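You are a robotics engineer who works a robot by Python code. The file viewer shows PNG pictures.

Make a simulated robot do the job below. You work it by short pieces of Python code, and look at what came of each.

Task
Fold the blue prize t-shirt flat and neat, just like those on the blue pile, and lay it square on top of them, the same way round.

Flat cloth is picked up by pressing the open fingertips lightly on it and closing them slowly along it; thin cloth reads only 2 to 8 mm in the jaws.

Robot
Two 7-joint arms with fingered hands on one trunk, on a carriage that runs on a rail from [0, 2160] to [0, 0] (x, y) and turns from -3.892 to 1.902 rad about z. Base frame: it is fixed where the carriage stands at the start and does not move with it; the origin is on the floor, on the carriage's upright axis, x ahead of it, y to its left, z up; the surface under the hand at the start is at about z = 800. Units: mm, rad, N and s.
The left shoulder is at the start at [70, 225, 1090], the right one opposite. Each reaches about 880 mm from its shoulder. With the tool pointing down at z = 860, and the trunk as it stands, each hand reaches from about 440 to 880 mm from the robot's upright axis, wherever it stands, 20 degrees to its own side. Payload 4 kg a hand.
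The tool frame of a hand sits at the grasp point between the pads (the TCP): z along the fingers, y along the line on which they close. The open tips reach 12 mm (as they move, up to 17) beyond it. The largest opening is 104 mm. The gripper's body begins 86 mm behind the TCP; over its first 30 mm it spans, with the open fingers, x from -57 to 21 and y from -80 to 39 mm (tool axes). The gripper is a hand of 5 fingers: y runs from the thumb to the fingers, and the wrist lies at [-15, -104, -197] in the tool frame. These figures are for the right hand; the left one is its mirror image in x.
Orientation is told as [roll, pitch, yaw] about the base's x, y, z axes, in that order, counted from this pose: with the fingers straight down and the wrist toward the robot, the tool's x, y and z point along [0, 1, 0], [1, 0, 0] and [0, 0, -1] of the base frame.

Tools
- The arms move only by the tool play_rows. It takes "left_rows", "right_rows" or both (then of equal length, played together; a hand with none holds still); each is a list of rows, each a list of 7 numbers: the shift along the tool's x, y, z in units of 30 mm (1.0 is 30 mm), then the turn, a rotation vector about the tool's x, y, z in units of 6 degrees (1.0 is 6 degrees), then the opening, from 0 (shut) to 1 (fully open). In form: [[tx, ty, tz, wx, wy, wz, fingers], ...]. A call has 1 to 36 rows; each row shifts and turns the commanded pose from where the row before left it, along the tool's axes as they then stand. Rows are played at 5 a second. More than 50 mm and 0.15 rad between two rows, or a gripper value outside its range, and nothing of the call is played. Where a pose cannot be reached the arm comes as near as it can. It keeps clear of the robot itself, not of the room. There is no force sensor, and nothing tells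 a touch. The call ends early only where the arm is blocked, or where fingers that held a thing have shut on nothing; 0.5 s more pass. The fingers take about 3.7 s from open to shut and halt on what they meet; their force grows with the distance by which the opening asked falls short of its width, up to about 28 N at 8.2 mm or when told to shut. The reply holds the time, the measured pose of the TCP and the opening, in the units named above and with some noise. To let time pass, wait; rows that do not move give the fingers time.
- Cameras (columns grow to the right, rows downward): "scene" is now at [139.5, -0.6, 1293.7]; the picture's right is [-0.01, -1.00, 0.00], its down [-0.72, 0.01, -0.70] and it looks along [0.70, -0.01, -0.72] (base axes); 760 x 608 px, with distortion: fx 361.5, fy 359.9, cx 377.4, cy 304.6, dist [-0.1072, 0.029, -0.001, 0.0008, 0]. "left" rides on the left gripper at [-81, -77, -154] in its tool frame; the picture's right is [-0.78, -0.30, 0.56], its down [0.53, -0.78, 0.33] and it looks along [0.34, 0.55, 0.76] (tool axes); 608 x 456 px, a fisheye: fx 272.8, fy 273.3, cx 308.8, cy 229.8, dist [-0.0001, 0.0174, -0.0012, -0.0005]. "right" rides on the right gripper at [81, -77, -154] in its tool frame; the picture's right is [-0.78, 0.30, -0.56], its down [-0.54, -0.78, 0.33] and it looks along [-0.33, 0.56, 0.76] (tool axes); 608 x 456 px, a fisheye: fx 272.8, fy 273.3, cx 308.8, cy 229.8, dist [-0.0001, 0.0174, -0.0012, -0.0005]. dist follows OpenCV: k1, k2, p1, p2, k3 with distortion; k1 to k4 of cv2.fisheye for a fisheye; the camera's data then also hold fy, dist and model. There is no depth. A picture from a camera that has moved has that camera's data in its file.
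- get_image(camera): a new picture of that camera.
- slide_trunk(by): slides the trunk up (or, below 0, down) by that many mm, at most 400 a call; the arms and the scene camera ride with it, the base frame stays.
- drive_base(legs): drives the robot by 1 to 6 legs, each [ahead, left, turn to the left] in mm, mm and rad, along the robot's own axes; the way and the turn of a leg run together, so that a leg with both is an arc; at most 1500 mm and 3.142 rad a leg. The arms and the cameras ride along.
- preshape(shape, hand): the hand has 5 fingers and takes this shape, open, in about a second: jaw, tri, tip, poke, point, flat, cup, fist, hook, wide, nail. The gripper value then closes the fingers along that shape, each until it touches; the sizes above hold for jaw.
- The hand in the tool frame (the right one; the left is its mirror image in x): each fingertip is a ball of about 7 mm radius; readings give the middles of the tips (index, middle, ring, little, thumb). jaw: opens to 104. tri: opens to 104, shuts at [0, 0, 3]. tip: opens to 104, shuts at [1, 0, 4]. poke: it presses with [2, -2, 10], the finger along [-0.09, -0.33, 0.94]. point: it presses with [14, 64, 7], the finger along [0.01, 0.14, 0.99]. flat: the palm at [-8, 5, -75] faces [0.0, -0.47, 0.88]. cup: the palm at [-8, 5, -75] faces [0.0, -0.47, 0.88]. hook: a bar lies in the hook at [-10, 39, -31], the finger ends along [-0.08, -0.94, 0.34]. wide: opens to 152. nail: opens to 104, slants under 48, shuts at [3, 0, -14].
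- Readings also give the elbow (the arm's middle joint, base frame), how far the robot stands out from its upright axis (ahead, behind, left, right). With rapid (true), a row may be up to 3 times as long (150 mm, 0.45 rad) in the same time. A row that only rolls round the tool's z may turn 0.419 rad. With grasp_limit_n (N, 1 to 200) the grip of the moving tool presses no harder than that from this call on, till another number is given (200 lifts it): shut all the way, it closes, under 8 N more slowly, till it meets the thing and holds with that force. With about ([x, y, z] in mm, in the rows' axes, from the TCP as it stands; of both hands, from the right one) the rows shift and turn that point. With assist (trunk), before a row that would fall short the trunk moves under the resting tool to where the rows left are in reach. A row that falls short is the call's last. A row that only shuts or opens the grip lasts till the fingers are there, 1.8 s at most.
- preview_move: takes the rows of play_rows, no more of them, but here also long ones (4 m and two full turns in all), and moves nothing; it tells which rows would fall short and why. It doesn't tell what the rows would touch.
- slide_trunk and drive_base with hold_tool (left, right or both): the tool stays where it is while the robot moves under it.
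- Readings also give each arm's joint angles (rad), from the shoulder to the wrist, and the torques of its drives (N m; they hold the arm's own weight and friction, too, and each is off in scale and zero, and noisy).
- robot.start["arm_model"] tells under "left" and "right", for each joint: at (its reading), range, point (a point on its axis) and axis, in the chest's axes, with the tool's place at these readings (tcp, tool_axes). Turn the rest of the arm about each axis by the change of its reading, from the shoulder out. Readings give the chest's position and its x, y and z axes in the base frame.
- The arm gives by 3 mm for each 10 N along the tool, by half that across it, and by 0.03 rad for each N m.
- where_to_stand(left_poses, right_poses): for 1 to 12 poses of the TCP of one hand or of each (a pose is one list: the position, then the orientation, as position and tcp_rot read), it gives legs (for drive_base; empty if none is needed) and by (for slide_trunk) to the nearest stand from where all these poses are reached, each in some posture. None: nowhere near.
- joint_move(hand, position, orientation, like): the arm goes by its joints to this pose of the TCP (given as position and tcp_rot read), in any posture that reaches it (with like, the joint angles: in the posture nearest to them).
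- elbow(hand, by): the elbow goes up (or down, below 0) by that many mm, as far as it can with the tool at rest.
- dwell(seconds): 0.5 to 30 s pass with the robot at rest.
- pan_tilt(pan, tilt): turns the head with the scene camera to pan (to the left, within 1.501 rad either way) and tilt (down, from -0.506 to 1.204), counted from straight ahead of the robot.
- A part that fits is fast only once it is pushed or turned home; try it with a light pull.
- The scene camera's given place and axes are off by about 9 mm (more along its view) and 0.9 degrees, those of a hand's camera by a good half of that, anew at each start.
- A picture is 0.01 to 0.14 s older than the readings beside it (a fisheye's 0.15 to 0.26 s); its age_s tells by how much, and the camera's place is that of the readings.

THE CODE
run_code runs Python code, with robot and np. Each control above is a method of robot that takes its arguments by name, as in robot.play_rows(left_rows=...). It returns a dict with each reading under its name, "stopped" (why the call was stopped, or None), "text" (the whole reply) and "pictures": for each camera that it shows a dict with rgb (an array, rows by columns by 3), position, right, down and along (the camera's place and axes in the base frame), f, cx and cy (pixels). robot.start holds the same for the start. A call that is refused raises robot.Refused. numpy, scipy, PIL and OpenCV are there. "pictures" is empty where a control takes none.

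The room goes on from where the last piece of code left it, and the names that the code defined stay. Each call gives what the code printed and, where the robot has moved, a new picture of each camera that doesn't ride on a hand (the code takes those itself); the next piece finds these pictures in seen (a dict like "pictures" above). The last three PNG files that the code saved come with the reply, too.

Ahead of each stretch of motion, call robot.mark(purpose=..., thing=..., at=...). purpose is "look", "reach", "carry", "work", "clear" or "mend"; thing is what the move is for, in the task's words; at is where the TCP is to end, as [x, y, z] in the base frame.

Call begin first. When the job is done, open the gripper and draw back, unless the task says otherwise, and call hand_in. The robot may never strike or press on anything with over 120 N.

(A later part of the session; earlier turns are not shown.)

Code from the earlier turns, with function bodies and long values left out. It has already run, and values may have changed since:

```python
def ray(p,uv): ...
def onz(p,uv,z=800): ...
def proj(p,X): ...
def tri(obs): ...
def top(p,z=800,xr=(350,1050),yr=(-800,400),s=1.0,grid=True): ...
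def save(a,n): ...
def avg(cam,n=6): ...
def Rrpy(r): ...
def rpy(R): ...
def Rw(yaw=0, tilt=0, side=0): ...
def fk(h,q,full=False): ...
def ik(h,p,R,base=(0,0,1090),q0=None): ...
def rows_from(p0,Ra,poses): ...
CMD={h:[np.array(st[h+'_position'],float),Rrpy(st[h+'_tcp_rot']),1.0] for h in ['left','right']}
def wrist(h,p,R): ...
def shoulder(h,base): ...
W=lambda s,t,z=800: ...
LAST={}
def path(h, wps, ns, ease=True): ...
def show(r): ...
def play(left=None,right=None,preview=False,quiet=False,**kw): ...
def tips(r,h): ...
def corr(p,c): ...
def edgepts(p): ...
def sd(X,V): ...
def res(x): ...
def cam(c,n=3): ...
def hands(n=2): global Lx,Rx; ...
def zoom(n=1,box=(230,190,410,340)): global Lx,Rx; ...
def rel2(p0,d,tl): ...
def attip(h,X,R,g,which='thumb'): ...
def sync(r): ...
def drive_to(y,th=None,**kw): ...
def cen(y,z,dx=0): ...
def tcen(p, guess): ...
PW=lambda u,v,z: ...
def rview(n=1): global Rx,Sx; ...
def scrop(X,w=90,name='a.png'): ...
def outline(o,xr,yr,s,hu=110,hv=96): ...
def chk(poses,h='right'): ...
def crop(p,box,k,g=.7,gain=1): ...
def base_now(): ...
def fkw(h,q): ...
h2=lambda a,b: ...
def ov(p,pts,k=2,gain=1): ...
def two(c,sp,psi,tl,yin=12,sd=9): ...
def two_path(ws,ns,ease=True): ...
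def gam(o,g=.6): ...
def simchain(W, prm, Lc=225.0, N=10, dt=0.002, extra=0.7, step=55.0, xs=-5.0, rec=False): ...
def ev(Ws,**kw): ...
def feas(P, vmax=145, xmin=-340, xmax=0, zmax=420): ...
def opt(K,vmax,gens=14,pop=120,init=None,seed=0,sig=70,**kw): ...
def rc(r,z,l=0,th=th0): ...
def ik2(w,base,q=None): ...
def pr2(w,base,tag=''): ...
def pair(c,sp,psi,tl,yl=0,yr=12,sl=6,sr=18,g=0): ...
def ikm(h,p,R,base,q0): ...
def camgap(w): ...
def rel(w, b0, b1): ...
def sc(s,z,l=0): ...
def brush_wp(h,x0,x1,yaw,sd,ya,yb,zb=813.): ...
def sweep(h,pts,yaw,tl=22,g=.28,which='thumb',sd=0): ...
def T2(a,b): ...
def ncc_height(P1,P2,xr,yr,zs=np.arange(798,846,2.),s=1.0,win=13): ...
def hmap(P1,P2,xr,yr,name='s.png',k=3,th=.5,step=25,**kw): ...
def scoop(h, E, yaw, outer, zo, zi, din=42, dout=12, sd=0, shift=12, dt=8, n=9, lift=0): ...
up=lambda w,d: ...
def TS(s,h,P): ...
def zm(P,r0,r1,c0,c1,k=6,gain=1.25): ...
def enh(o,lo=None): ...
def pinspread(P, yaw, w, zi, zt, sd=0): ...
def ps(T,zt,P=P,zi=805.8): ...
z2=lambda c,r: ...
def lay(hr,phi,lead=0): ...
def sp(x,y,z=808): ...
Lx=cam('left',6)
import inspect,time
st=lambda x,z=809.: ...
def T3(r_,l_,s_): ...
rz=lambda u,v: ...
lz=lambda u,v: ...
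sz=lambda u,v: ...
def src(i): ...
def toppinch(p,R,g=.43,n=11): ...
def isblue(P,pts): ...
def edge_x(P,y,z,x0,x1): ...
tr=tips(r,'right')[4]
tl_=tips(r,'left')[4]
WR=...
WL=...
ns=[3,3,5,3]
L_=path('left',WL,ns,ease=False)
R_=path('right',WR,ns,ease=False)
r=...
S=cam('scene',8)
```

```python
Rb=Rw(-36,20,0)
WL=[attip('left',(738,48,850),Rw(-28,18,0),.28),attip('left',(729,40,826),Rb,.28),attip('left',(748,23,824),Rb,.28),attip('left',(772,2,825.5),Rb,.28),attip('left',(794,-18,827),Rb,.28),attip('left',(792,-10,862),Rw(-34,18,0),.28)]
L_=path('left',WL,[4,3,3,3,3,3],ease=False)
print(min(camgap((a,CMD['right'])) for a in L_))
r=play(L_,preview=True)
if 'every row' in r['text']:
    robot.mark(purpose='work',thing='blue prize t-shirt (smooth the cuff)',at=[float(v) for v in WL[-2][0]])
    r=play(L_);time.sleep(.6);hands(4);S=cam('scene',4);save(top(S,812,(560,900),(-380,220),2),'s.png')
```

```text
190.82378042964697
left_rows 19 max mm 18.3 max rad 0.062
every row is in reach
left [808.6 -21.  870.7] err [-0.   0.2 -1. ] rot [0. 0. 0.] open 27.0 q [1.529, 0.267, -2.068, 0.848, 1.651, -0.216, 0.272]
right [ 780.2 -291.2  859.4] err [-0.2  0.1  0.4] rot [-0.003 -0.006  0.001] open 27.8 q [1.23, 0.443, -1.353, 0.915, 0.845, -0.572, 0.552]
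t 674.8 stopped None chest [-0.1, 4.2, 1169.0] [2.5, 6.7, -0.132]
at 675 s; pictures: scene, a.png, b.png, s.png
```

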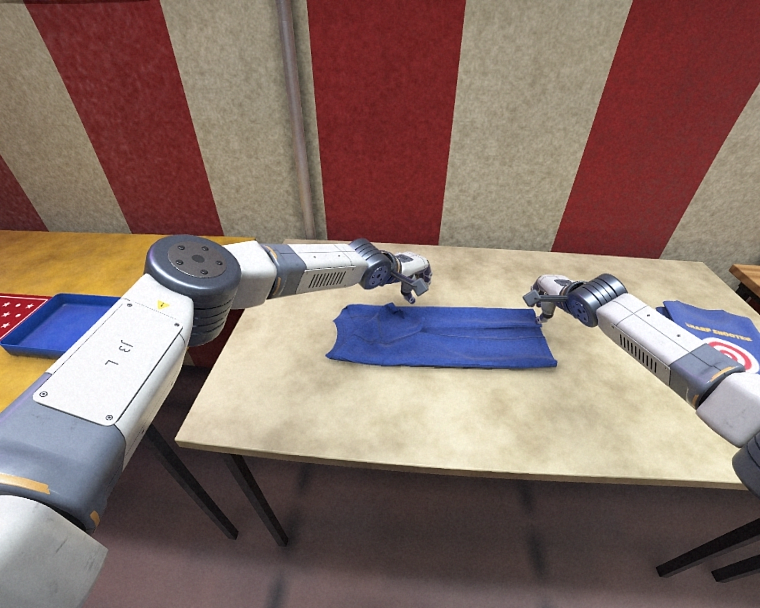

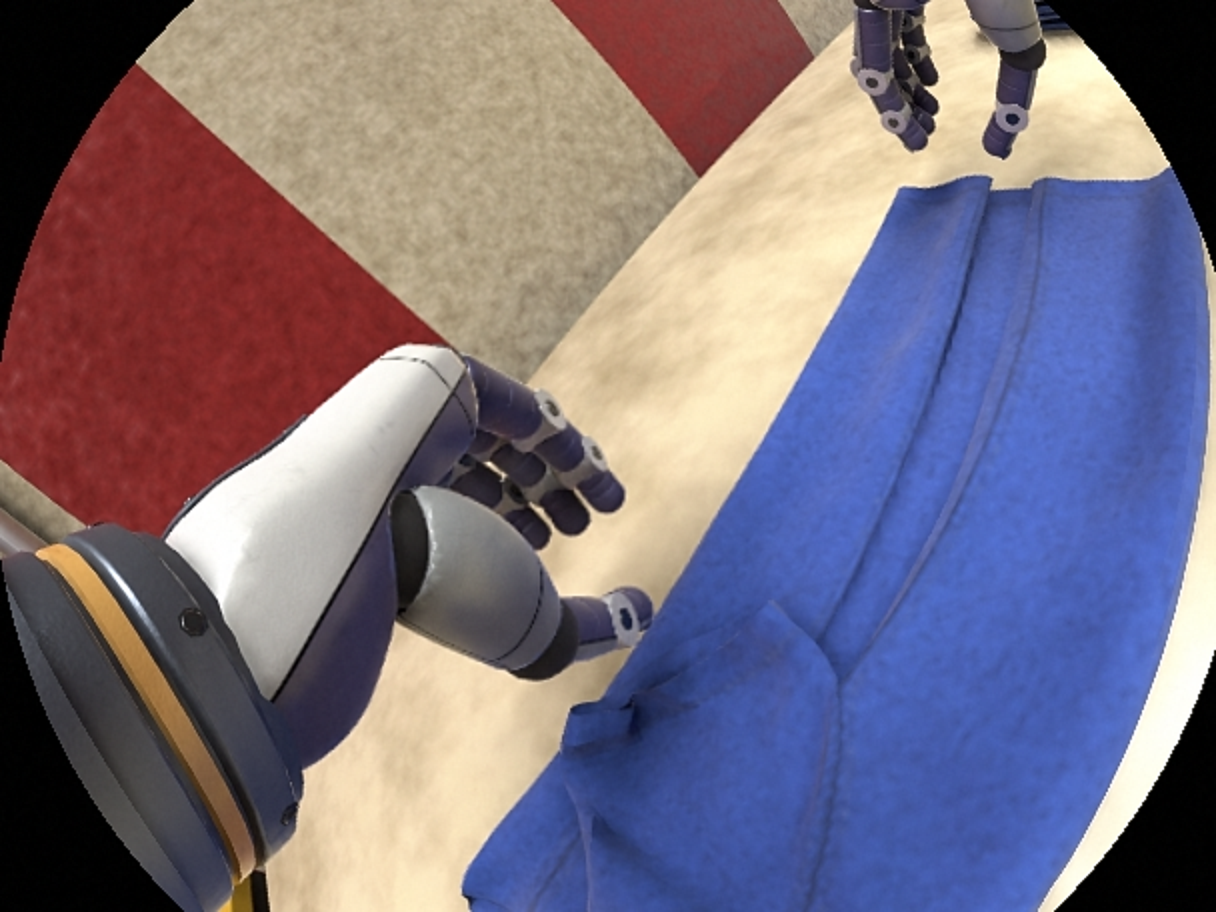

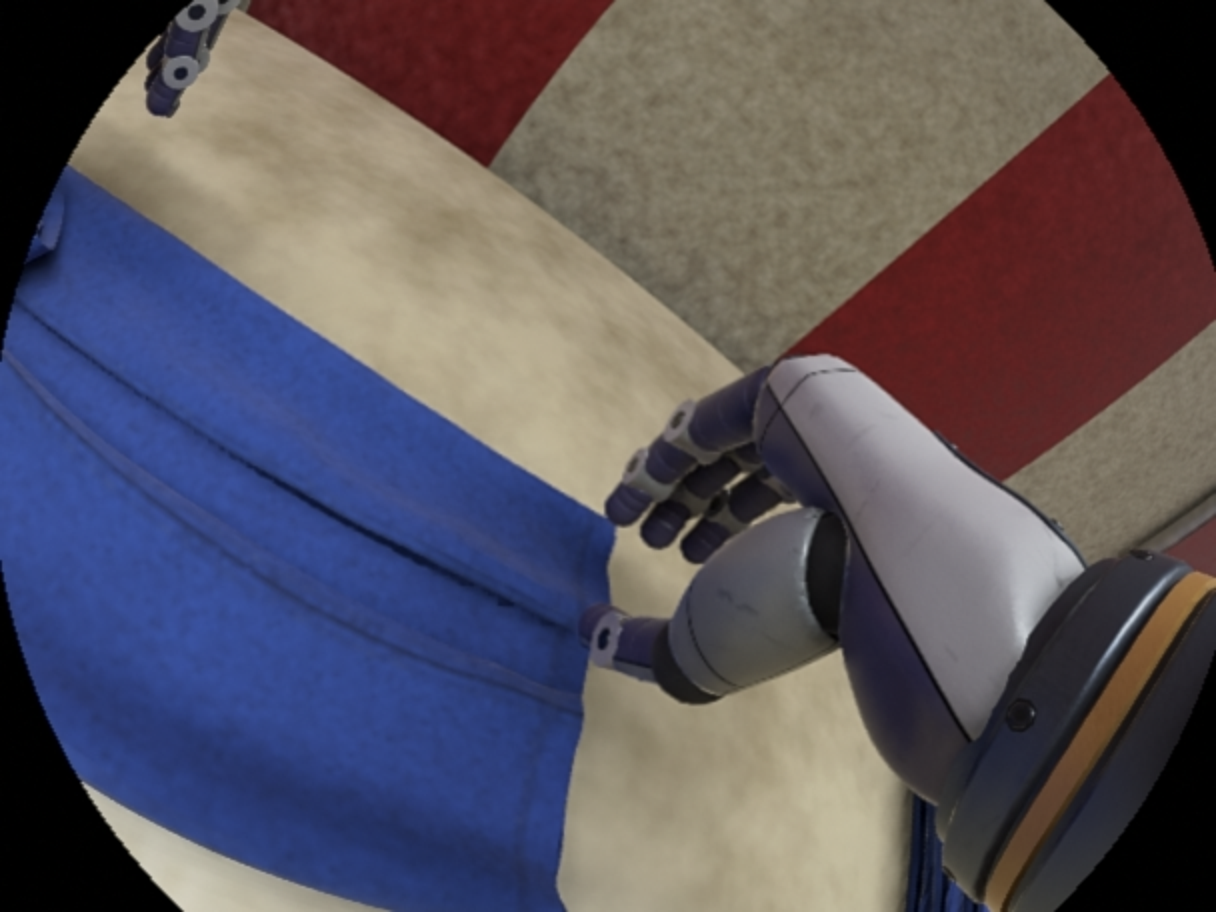

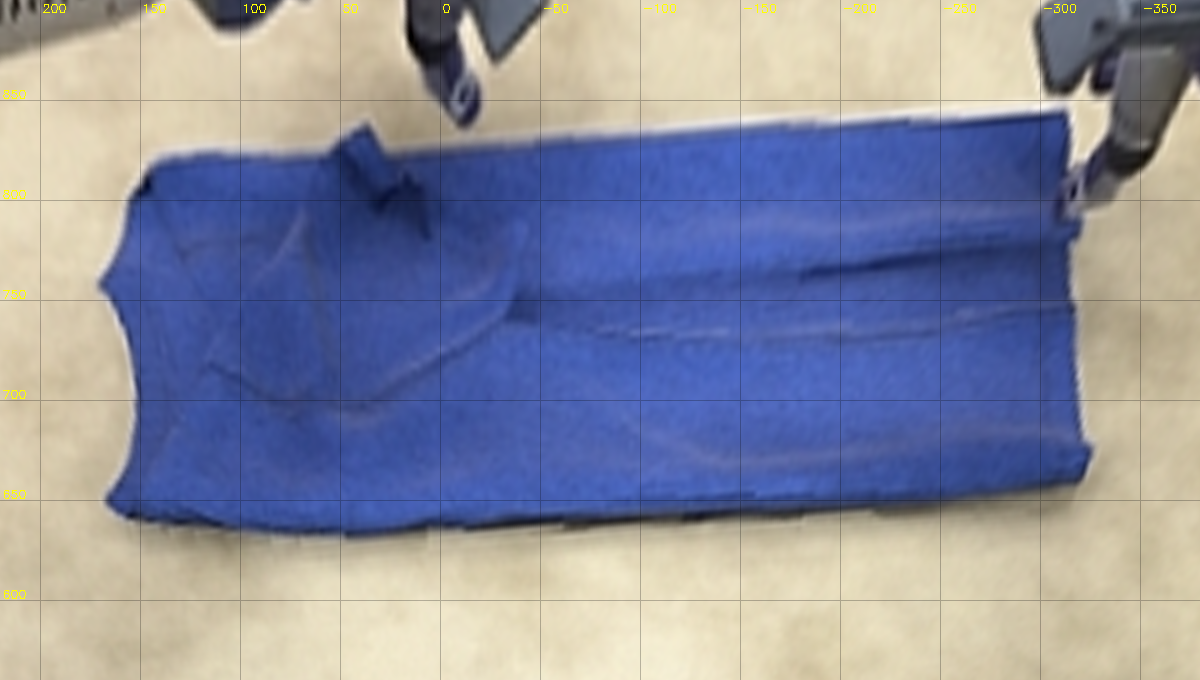

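```python
hands(8);S=cam('scene',8)
save(zm(Lx,290,456,240,430,6,1.5),'a.png');save(zm(S,295,350,350,435,14,1.5),'s.png')
Z,C=hmap(Lx,S,(700,850),(-60,110),name='b.png',k=6,step=8)
```

```text
at 675 s; pictures: a.png, s.png, b.png
```

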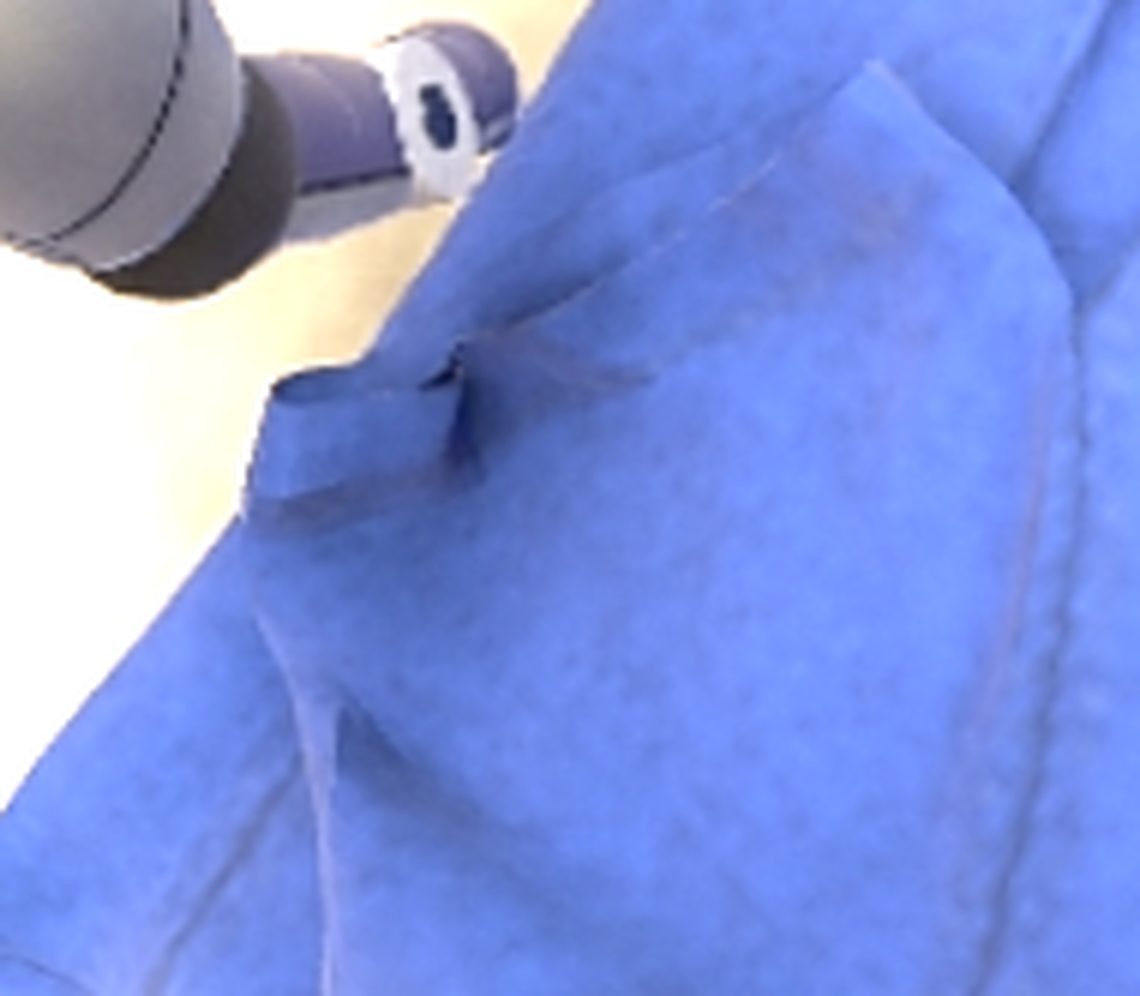

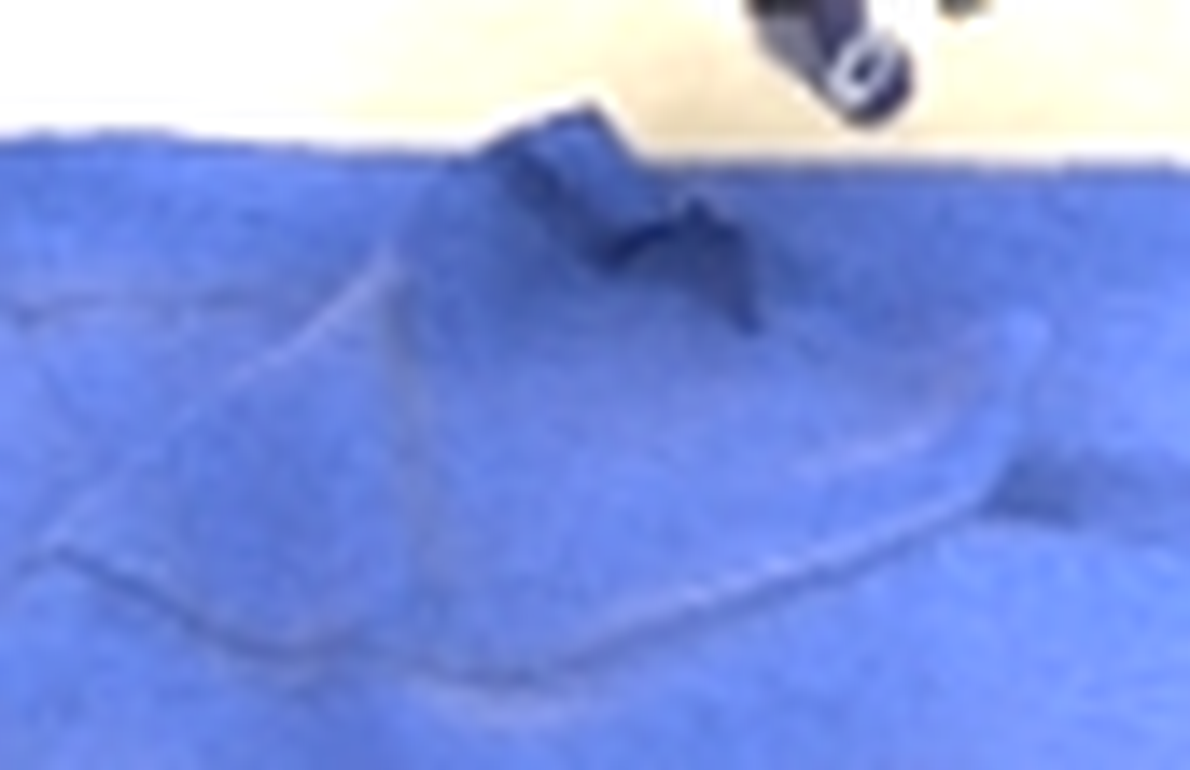

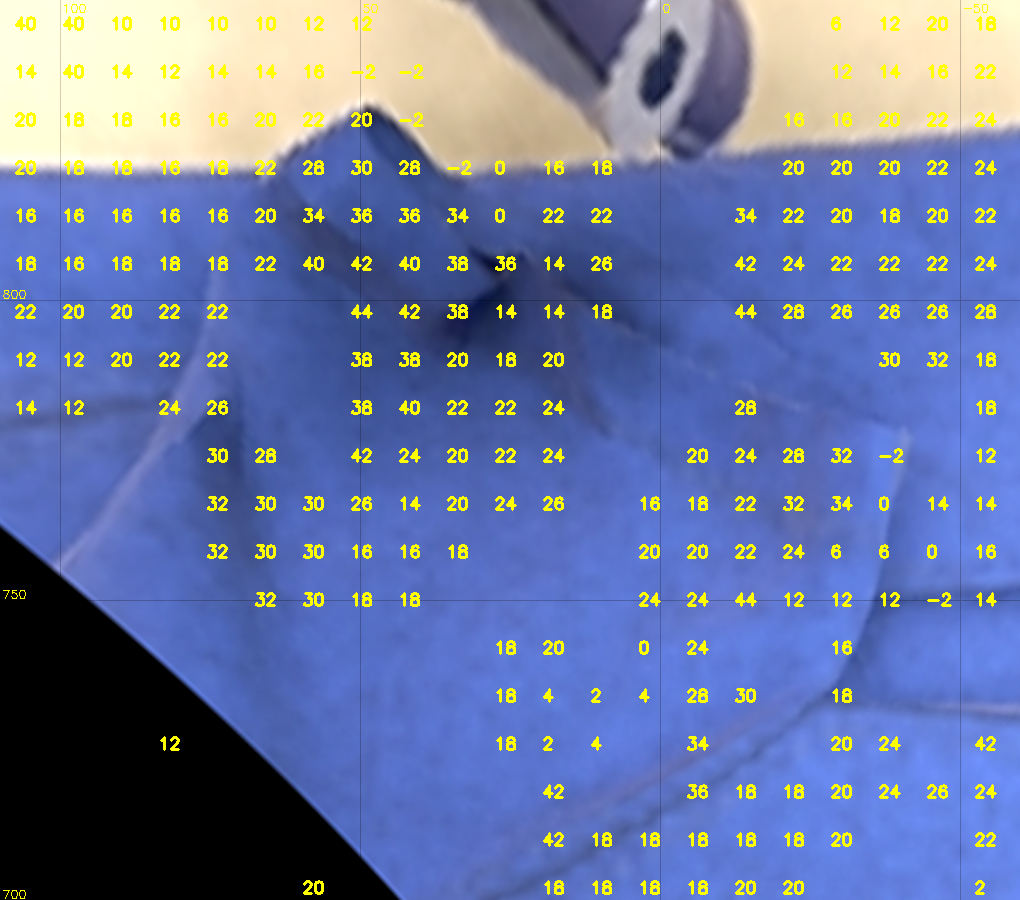

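```python
Rb=Rw(-5,22,0)
WL=[attip('left',(775,16,850),Rw(-18,20,0),.28),attip('left',(776,22,830),Rb,.28),attip('left',(798,40,830),Rb,.28),attip('left',(822,58,829),Rb,.28),attip('left',(820,68,865),Rw(-8,20,0),.28)]
L_=path('left',WL,[3,3,3,3,3],ease=False)
r=play(L_,preview=True)
if 'every row' in r['text']:
    robot.mark(purpose='work',thing='blue prize t-shirt (smooth the cuff)',at=[float(v) for v in WL[-2][0]])
    r=play(L_);time.sleep(.6);hands(4);S=cam('scene',4);save(top(S,812,(560,900),(-380,220),2),'s.png')
```

```text
left_rows 15 max mm 17.3 max rad 0.094
every row is in reach
left [839.2  64.7 875. ] err [-0.3 -0.6 -0.4] rot [ 0.005 -0.001  0.003] open 27.0 q [1.475, 0.36, -1.911, 0.929, 0.696, -0.539, 1.279]
right [ 780.1 -291.2  859.6] err [-0.3  0.1  0.6] rot [-0.003 -0.006  0.001] open 27.8 q [1.23, 0.443, -1.36, 0.913, 0.846, -0.567, 0.553]
t 678.4 stopped None chest [-0.4, 4.2, 1170.4] [2.5, 6.7, -0.132]
at 678 s; pictures: scene, a.png, b.png, s.png
```

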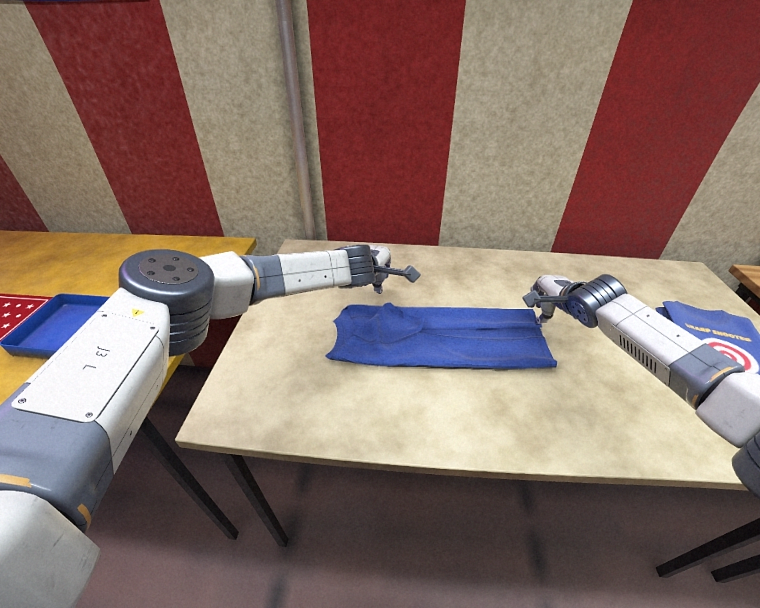

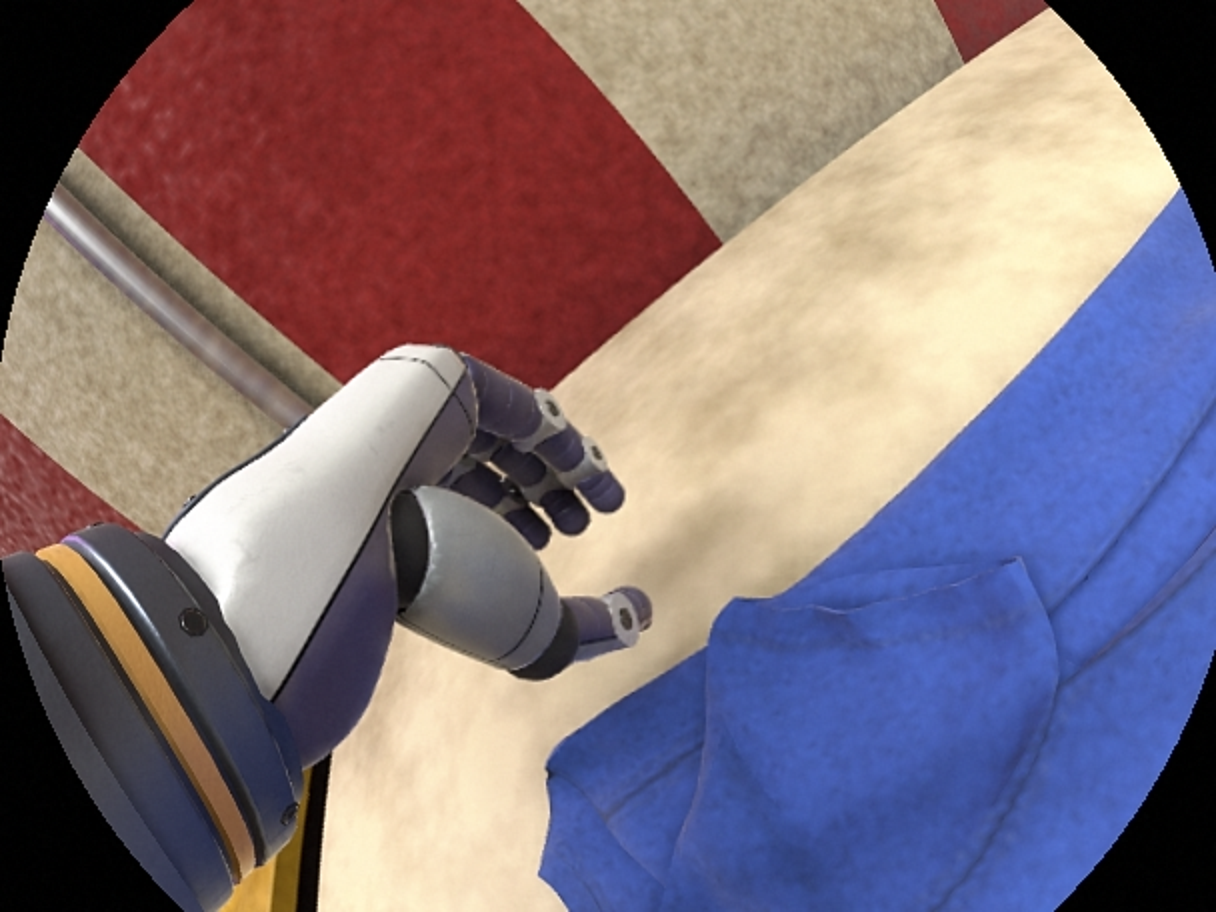

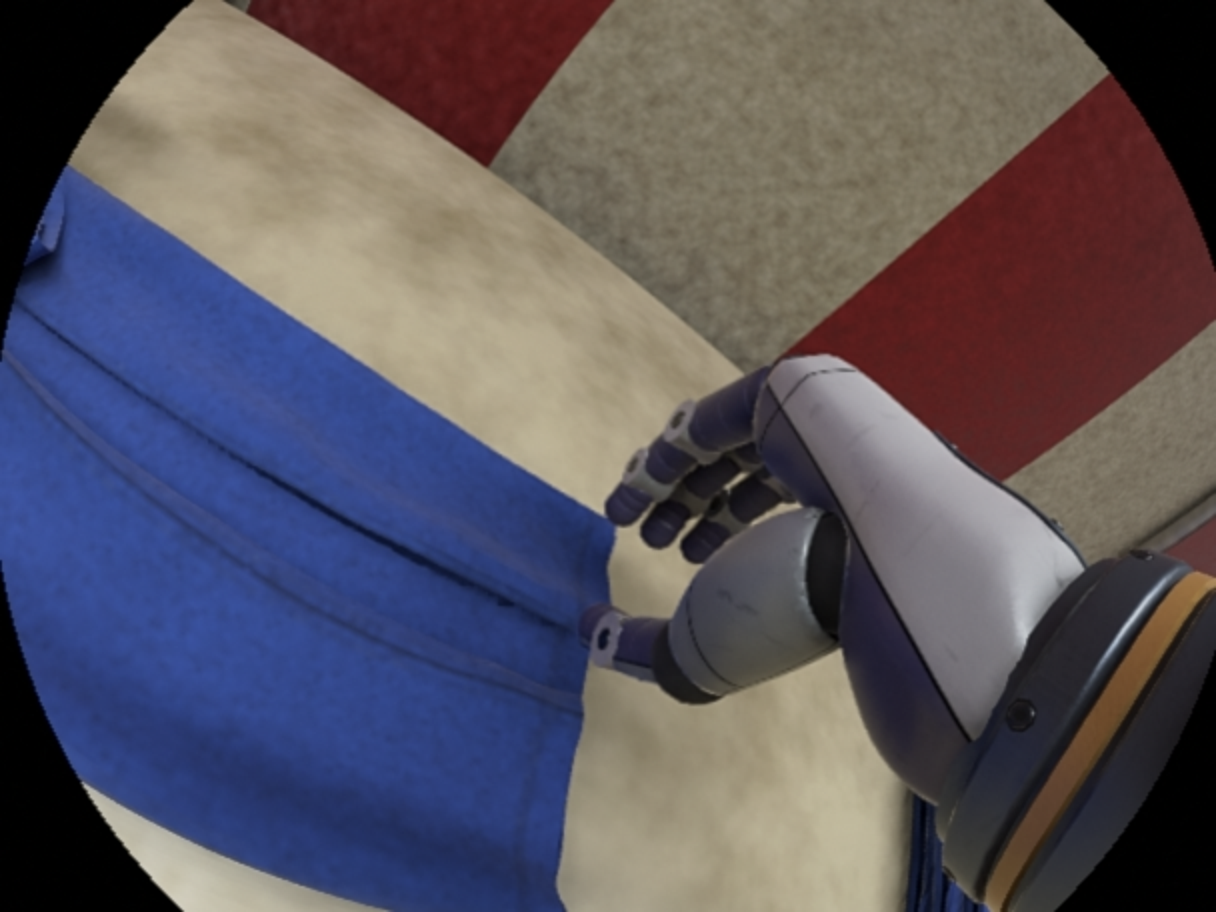

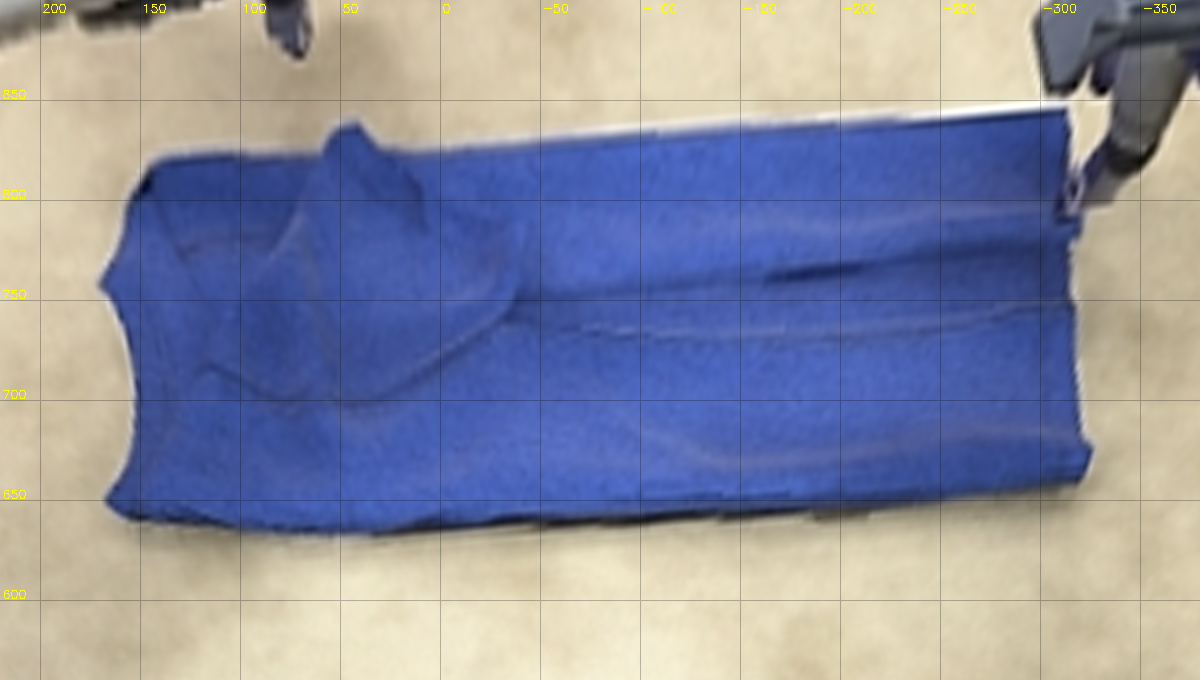

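```python
qL0=np.array(LAST['r']['left_joint angles']);qR0=np.array(LAST['r']['right_joint angles'])
def frames(dx,dy,ll=(8,14,20,24,26),lr=(6,8,10,12,14),tl=(8,6,2,-2,-6),tr=(-8,-2,8,16,24),yl=-82,yr=90):
    ys=[142,65,-72,-200,-290];zs=[811,935,1030,945,838];out=[]
    for k in range(5):
        xc=731+(142-ys[k])*0.06+dx
        out.append(((np.array([xc-70,ys[k]+dy,zs[k]]),Rw(yl,tl[k],ll[k])),(np.array([xc+70,ys[k]+dy,zs[k]]),Rw(yr,tr[k],-lr[k]))))
    return out
print(wrist('left',[0,0,0],Rw(-82,0,20)).round(),wrist('right',[0,0,0],Rw(90,0,-20)).round())
for dx,dy in [(-60,0),(-120,0),(-120,40),(-160,0)]:
  for th in (0.,0.2,0.4):
    b=(6,th,1110);F=frames(dx,dy)
    print(dx,dy,th,[(round(np.linalg.norm(wrist('left',*f[0])-shoulder('left',b))),round(np.linalg.norm(wrist('right',*f[1])-shoulder('right',b)))) for f in F])
```

```text
[-67.  96. 190.] [ -53. -104.  190.]
-60 0 0.0 [(516, 729), (488, 689), (527, 672), (585, 679), (656, 721)]
-60 0 0.2 [(560, 683), (535, 643), (573, 629), (628, 641), (696, 688)]
-60 0 0.4 [(606, 637), (582, 599), (616, 592), (667, 610), (732, 664)]
-120 0 0.0 [(458, 675), (428, 632), (474, 613), (537, 620), (614, 666)]
-120 0 0.2 [(501, 629), (475, 585), (518, 570), (579, 582), (653, 634)]
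-120 0 0.4 [(547, 583), (522, 541), (561, 533), (617, 553), (687, 612)]
-120 40 0.0 [(463, 693), (426, 645), (458, 615), (513, 613), (586, 652)]
-120 40 0.2 [(505, 647), (472, 598), (504, 571), (556, 573), (625, 619)]
-120 40 0.4 [(551, 600), (519, 552), (547, 532), (595, 542), (661, 594)]
-160 0 0.0 [(419, 640), (389, 594), (439, 573), (507, 581), (588, 630)]
-160 0 0.2 [(463, 593), (436, 547), (483, 531), (548, 544), (625, 599)]
-160 0 0.4 [(508, 547), (482, 502), (525, 493), (585, 516), (658, 579)]
at 678 s; pictures: none, as the robot has not moved
```

```python
import inspect, time
S=cam('scene')
save(S['rgb'],'s.png') if False else None
from PIL import Image
Image.fromarray(S['rgb']).resize((1520,1216),Image.LANCZOS).save('s.png')
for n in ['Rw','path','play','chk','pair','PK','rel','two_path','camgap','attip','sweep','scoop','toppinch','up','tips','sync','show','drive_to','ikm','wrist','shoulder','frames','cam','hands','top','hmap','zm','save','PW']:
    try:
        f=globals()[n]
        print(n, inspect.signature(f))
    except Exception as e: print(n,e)
```

```text
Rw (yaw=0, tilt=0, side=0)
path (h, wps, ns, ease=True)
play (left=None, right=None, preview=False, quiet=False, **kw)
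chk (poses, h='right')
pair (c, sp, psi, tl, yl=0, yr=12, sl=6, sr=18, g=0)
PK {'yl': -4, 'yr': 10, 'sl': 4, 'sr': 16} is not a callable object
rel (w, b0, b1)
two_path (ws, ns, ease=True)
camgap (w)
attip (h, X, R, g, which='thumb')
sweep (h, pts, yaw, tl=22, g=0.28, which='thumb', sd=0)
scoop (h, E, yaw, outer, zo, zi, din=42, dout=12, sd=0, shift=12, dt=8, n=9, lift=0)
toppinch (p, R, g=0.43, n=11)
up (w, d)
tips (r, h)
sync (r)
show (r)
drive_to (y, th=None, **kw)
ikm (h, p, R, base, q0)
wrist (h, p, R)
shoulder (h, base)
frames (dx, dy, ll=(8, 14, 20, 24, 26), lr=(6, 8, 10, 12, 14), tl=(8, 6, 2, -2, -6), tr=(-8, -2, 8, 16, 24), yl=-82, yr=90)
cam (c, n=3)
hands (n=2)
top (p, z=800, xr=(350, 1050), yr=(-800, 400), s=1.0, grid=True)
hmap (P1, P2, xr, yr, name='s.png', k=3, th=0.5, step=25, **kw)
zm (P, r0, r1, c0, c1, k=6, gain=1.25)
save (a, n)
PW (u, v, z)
at 678 s; pictures: s.png
```

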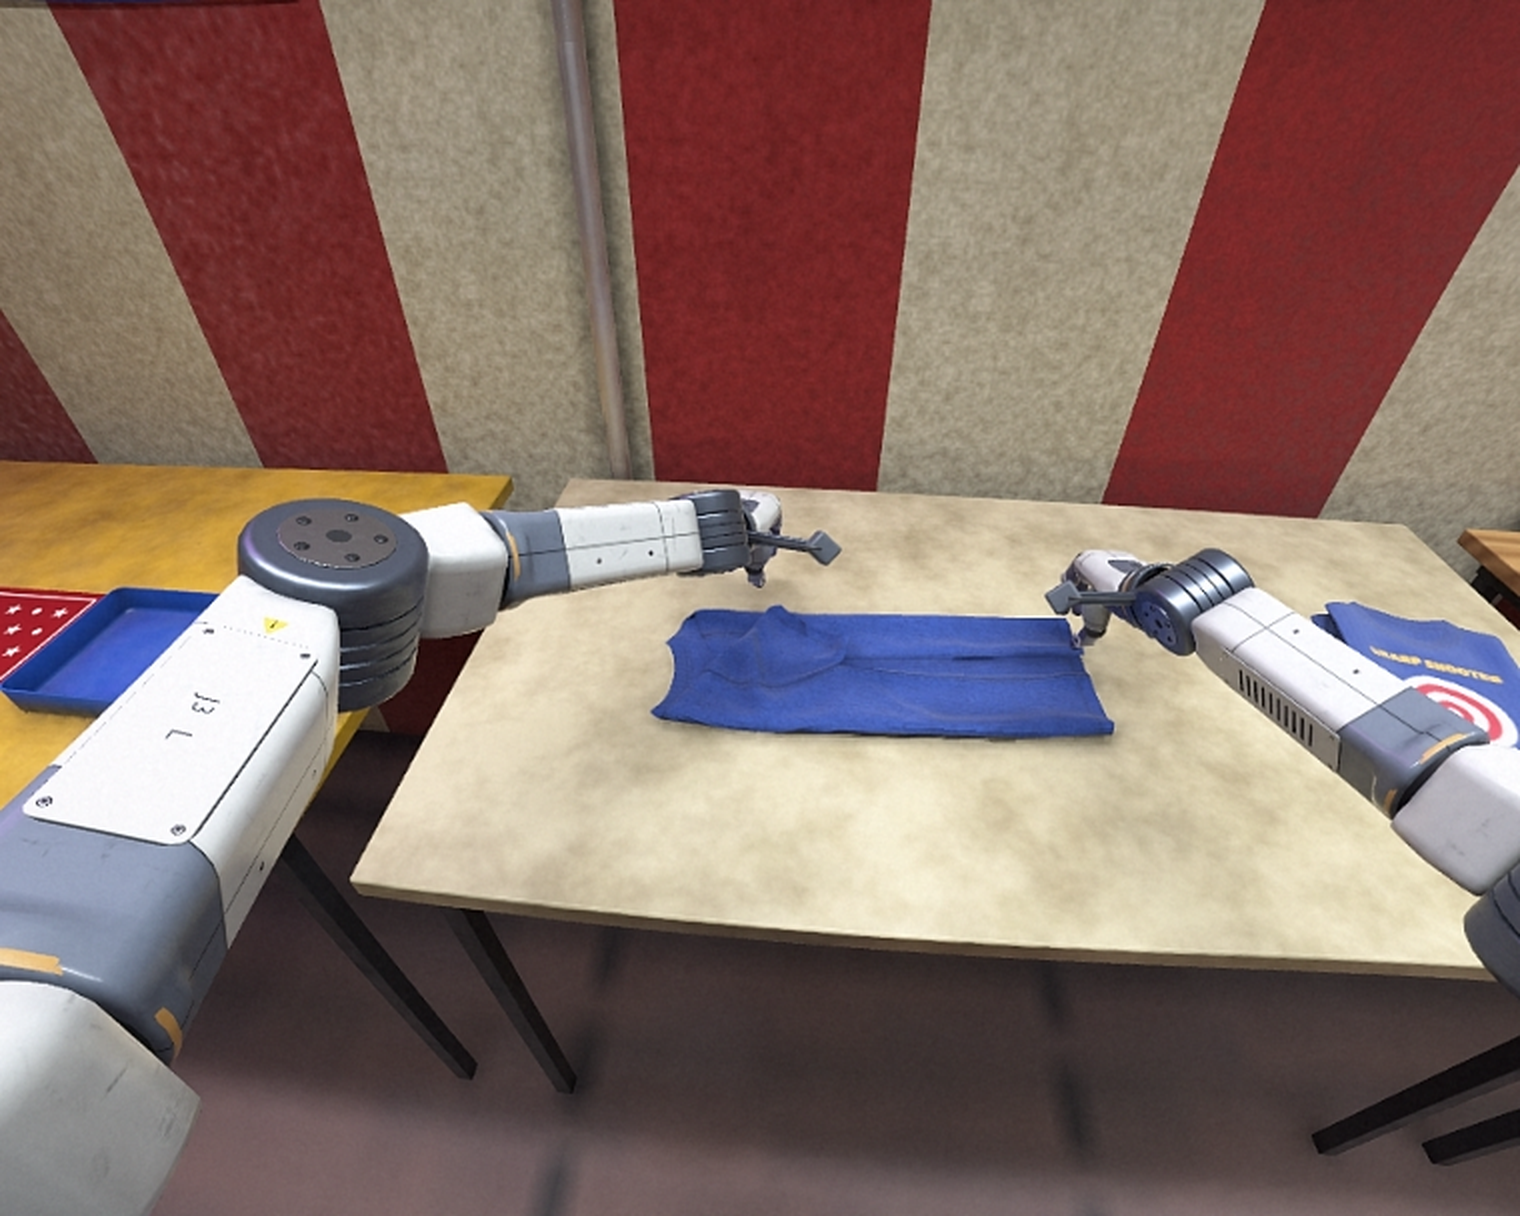

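```python
import re
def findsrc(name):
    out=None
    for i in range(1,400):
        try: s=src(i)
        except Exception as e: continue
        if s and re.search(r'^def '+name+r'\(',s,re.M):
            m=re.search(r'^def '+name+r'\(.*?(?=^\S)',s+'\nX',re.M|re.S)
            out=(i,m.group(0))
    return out
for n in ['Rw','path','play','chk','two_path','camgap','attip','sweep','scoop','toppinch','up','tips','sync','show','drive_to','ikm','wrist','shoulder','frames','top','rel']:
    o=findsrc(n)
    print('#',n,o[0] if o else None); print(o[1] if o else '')
```

```text
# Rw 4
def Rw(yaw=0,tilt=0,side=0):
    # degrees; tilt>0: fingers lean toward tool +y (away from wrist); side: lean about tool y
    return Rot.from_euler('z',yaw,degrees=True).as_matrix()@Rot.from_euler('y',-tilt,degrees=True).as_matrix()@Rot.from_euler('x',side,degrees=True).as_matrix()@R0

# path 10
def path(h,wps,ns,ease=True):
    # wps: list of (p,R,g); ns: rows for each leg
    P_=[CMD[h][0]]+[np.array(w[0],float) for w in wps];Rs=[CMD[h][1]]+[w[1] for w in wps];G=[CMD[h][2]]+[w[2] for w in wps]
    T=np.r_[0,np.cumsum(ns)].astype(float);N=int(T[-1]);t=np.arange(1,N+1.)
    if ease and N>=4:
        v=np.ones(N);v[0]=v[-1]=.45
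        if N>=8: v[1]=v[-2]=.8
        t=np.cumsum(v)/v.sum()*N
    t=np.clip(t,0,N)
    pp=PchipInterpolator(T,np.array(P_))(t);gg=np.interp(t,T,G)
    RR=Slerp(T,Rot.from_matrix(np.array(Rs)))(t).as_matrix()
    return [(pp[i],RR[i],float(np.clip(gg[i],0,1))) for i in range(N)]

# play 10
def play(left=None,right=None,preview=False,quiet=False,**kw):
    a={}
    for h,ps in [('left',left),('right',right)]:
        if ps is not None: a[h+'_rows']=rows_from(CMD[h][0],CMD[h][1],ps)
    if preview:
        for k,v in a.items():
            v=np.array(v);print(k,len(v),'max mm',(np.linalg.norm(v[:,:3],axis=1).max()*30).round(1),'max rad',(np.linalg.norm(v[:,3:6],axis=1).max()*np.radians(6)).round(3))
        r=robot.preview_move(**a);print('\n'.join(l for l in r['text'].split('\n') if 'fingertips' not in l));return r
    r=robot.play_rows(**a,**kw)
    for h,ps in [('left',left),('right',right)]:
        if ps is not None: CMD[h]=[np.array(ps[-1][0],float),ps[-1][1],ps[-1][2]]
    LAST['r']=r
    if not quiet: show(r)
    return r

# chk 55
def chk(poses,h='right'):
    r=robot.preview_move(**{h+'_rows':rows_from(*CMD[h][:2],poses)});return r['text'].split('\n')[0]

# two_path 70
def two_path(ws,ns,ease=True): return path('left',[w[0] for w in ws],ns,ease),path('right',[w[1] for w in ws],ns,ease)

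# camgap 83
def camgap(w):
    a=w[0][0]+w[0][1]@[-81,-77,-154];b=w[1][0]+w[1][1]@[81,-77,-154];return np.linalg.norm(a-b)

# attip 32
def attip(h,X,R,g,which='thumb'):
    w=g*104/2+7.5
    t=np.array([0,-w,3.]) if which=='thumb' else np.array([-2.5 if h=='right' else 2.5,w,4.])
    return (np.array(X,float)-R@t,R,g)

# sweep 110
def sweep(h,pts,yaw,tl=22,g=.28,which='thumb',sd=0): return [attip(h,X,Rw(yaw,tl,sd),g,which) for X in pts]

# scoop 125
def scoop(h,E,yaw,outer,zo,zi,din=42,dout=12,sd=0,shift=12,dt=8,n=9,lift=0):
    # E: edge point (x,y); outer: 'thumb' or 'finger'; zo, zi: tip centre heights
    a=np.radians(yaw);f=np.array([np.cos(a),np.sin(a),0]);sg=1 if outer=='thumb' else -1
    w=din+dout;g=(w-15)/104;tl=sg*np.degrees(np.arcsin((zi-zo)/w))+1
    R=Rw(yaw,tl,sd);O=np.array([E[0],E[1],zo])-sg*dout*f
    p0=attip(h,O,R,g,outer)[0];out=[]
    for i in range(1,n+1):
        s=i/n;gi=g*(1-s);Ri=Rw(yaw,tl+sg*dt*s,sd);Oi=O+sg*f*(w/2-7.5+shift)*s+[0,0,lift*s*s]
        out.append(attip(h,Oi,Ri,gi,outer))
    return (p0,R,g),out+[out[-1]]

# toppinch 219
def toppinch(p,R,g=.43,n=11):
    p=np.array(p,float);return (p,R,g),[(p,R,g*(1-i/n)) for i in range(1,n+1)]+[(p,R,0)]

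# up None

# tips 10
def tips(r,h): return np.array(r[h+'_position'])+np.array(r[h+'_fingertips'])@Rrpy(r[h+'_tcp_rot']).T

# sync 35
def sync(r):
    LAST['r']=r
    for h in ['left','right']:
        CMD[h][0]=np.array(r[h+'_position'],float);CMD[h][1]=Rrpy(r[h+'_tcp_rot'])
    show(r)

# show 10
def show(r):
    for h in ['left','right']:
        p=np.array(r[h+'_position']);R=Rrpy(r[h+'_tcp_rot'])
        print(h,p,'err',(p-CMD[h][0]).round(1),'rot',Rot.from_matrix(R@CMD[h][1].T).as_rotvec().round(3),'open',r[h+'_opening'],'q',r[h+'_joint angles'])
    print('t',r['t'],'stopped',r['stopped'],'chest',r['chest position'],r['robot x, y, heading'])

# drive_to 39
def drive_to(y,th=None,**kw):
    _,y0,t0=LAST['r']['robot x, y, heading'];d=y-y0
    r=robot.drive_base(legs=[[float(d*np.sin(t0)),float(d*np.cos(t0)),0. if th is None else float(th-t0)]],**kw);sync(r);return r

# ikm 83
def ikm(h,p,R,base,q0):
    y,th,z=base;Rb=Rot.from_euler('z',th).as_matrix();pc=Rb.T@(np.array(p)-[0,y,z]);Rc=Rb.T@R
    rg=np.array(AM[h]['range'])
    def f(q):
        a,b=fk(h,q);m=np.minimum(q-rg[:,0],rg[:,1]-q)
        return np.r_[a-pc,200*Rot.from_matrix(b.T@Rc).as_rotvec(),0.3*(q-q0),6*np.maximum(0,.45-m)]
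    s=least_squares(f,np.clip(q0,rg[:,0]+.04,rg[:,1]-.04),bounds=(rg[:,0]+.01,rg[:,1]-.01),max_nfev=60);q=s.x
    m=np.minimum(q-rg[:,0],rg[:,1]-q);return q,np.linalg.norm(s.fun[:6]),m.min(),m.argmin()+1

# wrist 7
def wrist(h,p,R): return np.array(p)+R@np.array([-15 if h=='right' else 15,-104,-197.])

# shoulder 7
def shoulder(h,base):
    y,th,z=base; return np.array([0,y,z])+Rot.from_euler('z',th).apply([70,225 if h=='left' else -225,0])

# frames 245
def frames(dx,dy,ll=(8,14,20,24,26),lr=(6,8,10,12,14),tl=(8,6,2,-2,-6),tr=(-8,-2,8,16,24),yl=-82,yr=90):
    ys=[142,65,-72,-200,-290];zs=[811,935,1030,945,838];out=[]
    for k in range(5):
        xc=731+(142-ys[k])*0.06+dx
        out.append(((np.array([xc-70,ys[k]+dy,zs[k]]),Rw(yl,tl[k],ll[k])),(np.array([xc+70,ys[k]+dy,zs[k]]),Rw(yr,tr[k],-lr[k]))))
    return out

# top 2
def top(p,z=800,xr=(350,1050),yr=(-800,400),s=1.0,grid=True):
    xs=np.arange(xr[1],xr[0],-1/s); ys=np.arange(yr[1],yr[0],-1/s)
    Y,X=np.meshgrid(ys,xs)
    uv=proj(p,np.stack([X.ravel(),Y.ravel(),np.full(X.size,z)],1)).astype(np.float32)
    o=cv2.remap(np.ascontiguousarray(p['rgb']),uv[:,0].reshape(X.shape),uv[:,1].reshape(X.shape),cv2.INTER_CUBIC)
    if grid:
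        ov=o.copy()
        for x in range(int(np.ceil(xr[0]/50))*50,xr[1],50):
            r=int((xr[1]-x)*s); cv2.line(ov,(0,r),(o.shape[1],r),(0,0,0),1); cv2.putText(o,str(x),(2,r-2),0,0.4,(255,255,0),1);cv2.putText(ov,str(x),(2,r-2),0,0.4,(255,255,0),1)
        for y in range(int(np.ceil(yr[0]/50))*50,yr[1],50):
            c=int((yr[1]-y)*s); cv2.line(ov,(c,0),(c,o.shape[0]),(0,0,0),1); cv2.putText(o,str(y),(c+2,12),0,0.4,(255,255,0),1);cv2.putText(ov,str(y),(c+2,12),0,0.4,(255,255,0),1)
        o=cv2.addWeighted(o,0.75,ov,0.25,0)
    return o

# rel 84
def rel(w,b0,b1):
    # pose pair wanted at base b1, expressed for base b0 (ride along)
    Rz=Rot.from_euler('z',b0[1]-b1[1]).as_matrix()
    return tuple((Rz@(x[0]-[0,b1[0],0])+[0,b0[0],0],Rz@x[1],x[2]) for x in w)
at 678 s; pictures: none, as the robot has not moved
```

```python
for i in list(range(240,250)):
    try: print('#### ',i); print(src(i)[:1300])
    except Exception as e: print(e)
S=cam('scene',4)
save(top(S,z=810,xr=(420,950),yr=(-420,260),s=1.8),'a.png')
print(LAST['r']['text'])
```

```text
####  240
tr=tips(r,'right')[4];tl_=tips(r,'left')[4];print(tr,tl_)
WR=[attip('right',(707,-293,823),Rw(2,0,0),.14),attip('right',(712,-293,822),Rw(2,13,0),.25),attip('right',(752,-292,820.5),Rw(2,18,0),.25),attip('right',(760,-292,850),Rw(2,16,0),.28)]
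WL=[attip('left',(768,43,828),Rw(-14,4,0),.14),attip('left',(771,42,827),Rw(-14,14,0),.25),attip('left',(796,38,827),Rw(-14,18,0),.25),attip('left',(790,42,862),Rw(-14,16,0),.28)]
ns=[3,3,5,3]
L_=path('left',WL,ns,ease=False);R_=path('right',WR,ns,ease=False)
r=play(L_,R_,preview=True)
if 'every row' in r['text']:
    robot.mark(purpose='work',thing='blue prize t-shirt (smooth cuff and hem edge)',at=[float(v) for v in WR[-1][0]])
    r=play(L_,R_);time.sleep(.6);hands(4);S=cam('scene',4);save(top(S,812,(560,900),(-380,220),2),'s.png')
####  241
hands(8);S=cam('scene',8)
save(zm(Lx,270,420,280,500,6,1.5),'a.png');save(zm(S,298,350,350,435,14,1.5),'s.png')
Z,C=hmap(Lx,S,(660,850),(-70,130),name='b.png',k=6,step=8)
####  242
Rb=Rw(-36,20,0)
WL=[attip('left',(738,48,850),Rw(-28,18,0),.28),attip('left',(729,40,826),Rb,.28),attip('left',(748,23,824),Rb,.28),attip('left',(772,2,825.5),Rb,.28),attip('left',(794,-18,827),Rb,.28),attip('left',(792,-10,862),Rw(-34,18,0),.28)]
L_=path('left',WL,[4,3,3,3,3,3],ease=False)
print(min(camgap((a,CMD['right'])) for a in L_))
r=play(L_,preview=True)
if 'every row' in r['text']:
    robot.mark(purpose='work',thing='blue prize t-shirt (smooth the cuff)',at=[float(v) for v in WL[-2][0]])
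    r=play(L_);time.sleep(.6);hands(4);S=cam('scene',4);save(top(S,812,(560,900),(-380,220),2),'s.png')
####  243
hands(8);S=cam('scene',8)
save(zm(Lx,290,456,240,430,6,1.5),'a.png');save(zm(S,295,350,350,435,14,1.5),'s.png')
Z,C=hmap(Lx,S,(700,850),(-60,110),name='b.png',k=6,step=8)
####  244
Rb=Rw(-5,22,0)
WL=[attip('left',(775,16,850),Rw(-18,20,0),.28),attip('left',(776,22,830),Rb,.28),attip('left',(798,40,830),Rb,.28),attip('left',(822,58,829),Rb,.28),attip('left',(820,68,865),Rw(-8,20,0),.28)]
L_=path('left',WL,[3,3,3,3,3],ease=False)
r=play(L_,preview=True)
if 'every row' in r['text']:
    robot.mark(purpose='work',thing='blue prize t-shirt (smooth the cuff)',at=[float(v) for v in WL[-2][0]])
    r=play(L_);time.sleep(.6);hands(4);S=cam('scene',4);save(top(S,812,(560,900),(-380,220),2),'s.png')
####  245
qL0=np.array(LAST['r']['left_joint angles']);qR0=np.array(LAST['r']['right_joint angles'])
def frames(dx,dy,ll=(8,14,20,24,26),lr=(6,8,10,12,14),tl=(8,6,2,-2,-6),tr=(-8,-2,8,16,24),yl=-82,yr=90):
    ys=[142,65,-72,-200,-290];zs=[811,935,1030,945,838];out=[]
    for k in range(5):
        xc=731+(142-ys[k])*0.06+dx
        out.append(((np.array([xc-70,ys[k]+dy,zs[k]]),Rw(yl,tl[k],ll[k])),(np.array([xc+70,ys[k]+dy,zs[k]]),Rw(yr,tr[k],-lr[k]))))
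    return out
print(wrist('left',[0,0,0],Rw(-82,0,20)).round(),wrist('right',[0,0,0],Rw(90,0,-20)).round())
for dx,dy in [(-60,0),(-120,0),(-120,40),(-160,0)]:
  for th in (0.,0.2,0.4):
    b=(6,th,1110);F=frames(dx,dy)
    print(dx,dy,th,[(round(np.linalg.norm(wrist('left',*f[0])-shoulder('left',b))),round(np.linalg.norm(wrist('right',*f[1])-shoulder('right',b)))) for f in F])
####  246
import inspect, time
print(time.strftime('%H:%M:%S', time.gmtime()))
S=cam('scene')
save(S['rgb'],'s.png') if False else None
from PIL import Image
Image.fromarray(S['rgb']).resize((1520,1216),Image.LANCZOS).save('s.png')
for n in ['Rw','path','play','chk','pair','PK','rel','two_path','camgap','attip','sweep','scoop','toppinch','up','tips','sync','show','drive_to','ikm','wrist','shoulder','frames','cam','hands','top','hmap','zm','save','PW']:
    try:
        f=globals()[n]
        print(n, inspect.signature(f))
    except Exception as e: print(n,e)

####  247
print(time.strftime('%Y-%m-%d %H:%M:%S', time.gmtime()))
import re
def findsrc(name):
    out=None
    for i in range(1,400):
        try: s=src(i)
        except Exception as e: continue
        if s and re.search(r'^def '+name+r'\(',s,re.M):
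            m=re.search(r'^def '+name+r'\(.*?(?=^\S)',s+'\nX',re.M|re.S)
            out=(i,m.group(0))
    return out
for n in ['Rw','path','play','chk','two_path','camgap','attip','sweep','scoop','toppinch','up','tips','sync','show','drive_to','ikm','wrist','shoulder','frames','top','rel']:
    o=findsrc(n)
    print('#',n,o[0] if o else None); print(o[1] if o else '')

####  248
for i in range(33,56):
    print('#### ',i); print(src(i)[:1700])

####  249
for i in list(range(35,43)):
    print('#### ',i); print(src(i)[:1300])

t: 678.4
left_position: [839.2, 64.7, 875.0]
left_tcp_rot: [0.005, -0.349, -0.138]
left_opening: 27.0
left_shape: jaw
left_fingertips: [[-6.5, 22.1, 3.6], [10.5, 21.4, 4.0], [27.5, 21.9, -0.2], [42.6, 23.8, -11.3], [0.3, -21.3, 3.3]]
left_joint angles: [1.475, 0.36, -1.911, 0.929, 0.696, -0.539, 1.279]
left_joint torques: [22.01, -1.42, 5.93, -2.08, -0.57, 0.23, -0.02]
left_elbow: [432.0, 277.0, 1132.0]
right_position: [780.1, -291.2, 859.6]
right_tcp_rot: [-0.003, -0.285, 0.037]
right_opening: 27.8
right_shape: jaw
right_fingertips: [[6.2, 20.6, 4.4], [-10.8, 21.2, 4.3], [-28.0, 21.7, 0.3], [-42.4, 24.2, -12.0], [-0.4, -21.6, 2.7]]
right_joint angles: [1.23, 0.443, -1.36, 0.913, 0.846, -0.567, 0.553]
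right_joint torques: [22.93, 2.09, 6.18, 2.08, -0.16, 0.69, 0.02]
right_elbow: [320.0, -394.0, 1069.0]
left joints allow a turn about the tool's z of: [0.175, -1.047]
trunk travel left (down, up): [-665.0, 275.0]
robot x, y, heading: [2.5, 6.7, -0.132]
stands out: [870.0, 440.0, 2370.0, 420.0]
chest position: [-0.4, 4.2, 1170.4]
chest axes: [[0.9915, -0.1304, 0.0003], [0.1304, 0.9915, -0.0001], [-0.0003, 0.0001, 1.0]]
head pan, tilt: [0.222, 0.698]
at 678 s; pictures: a.png
```

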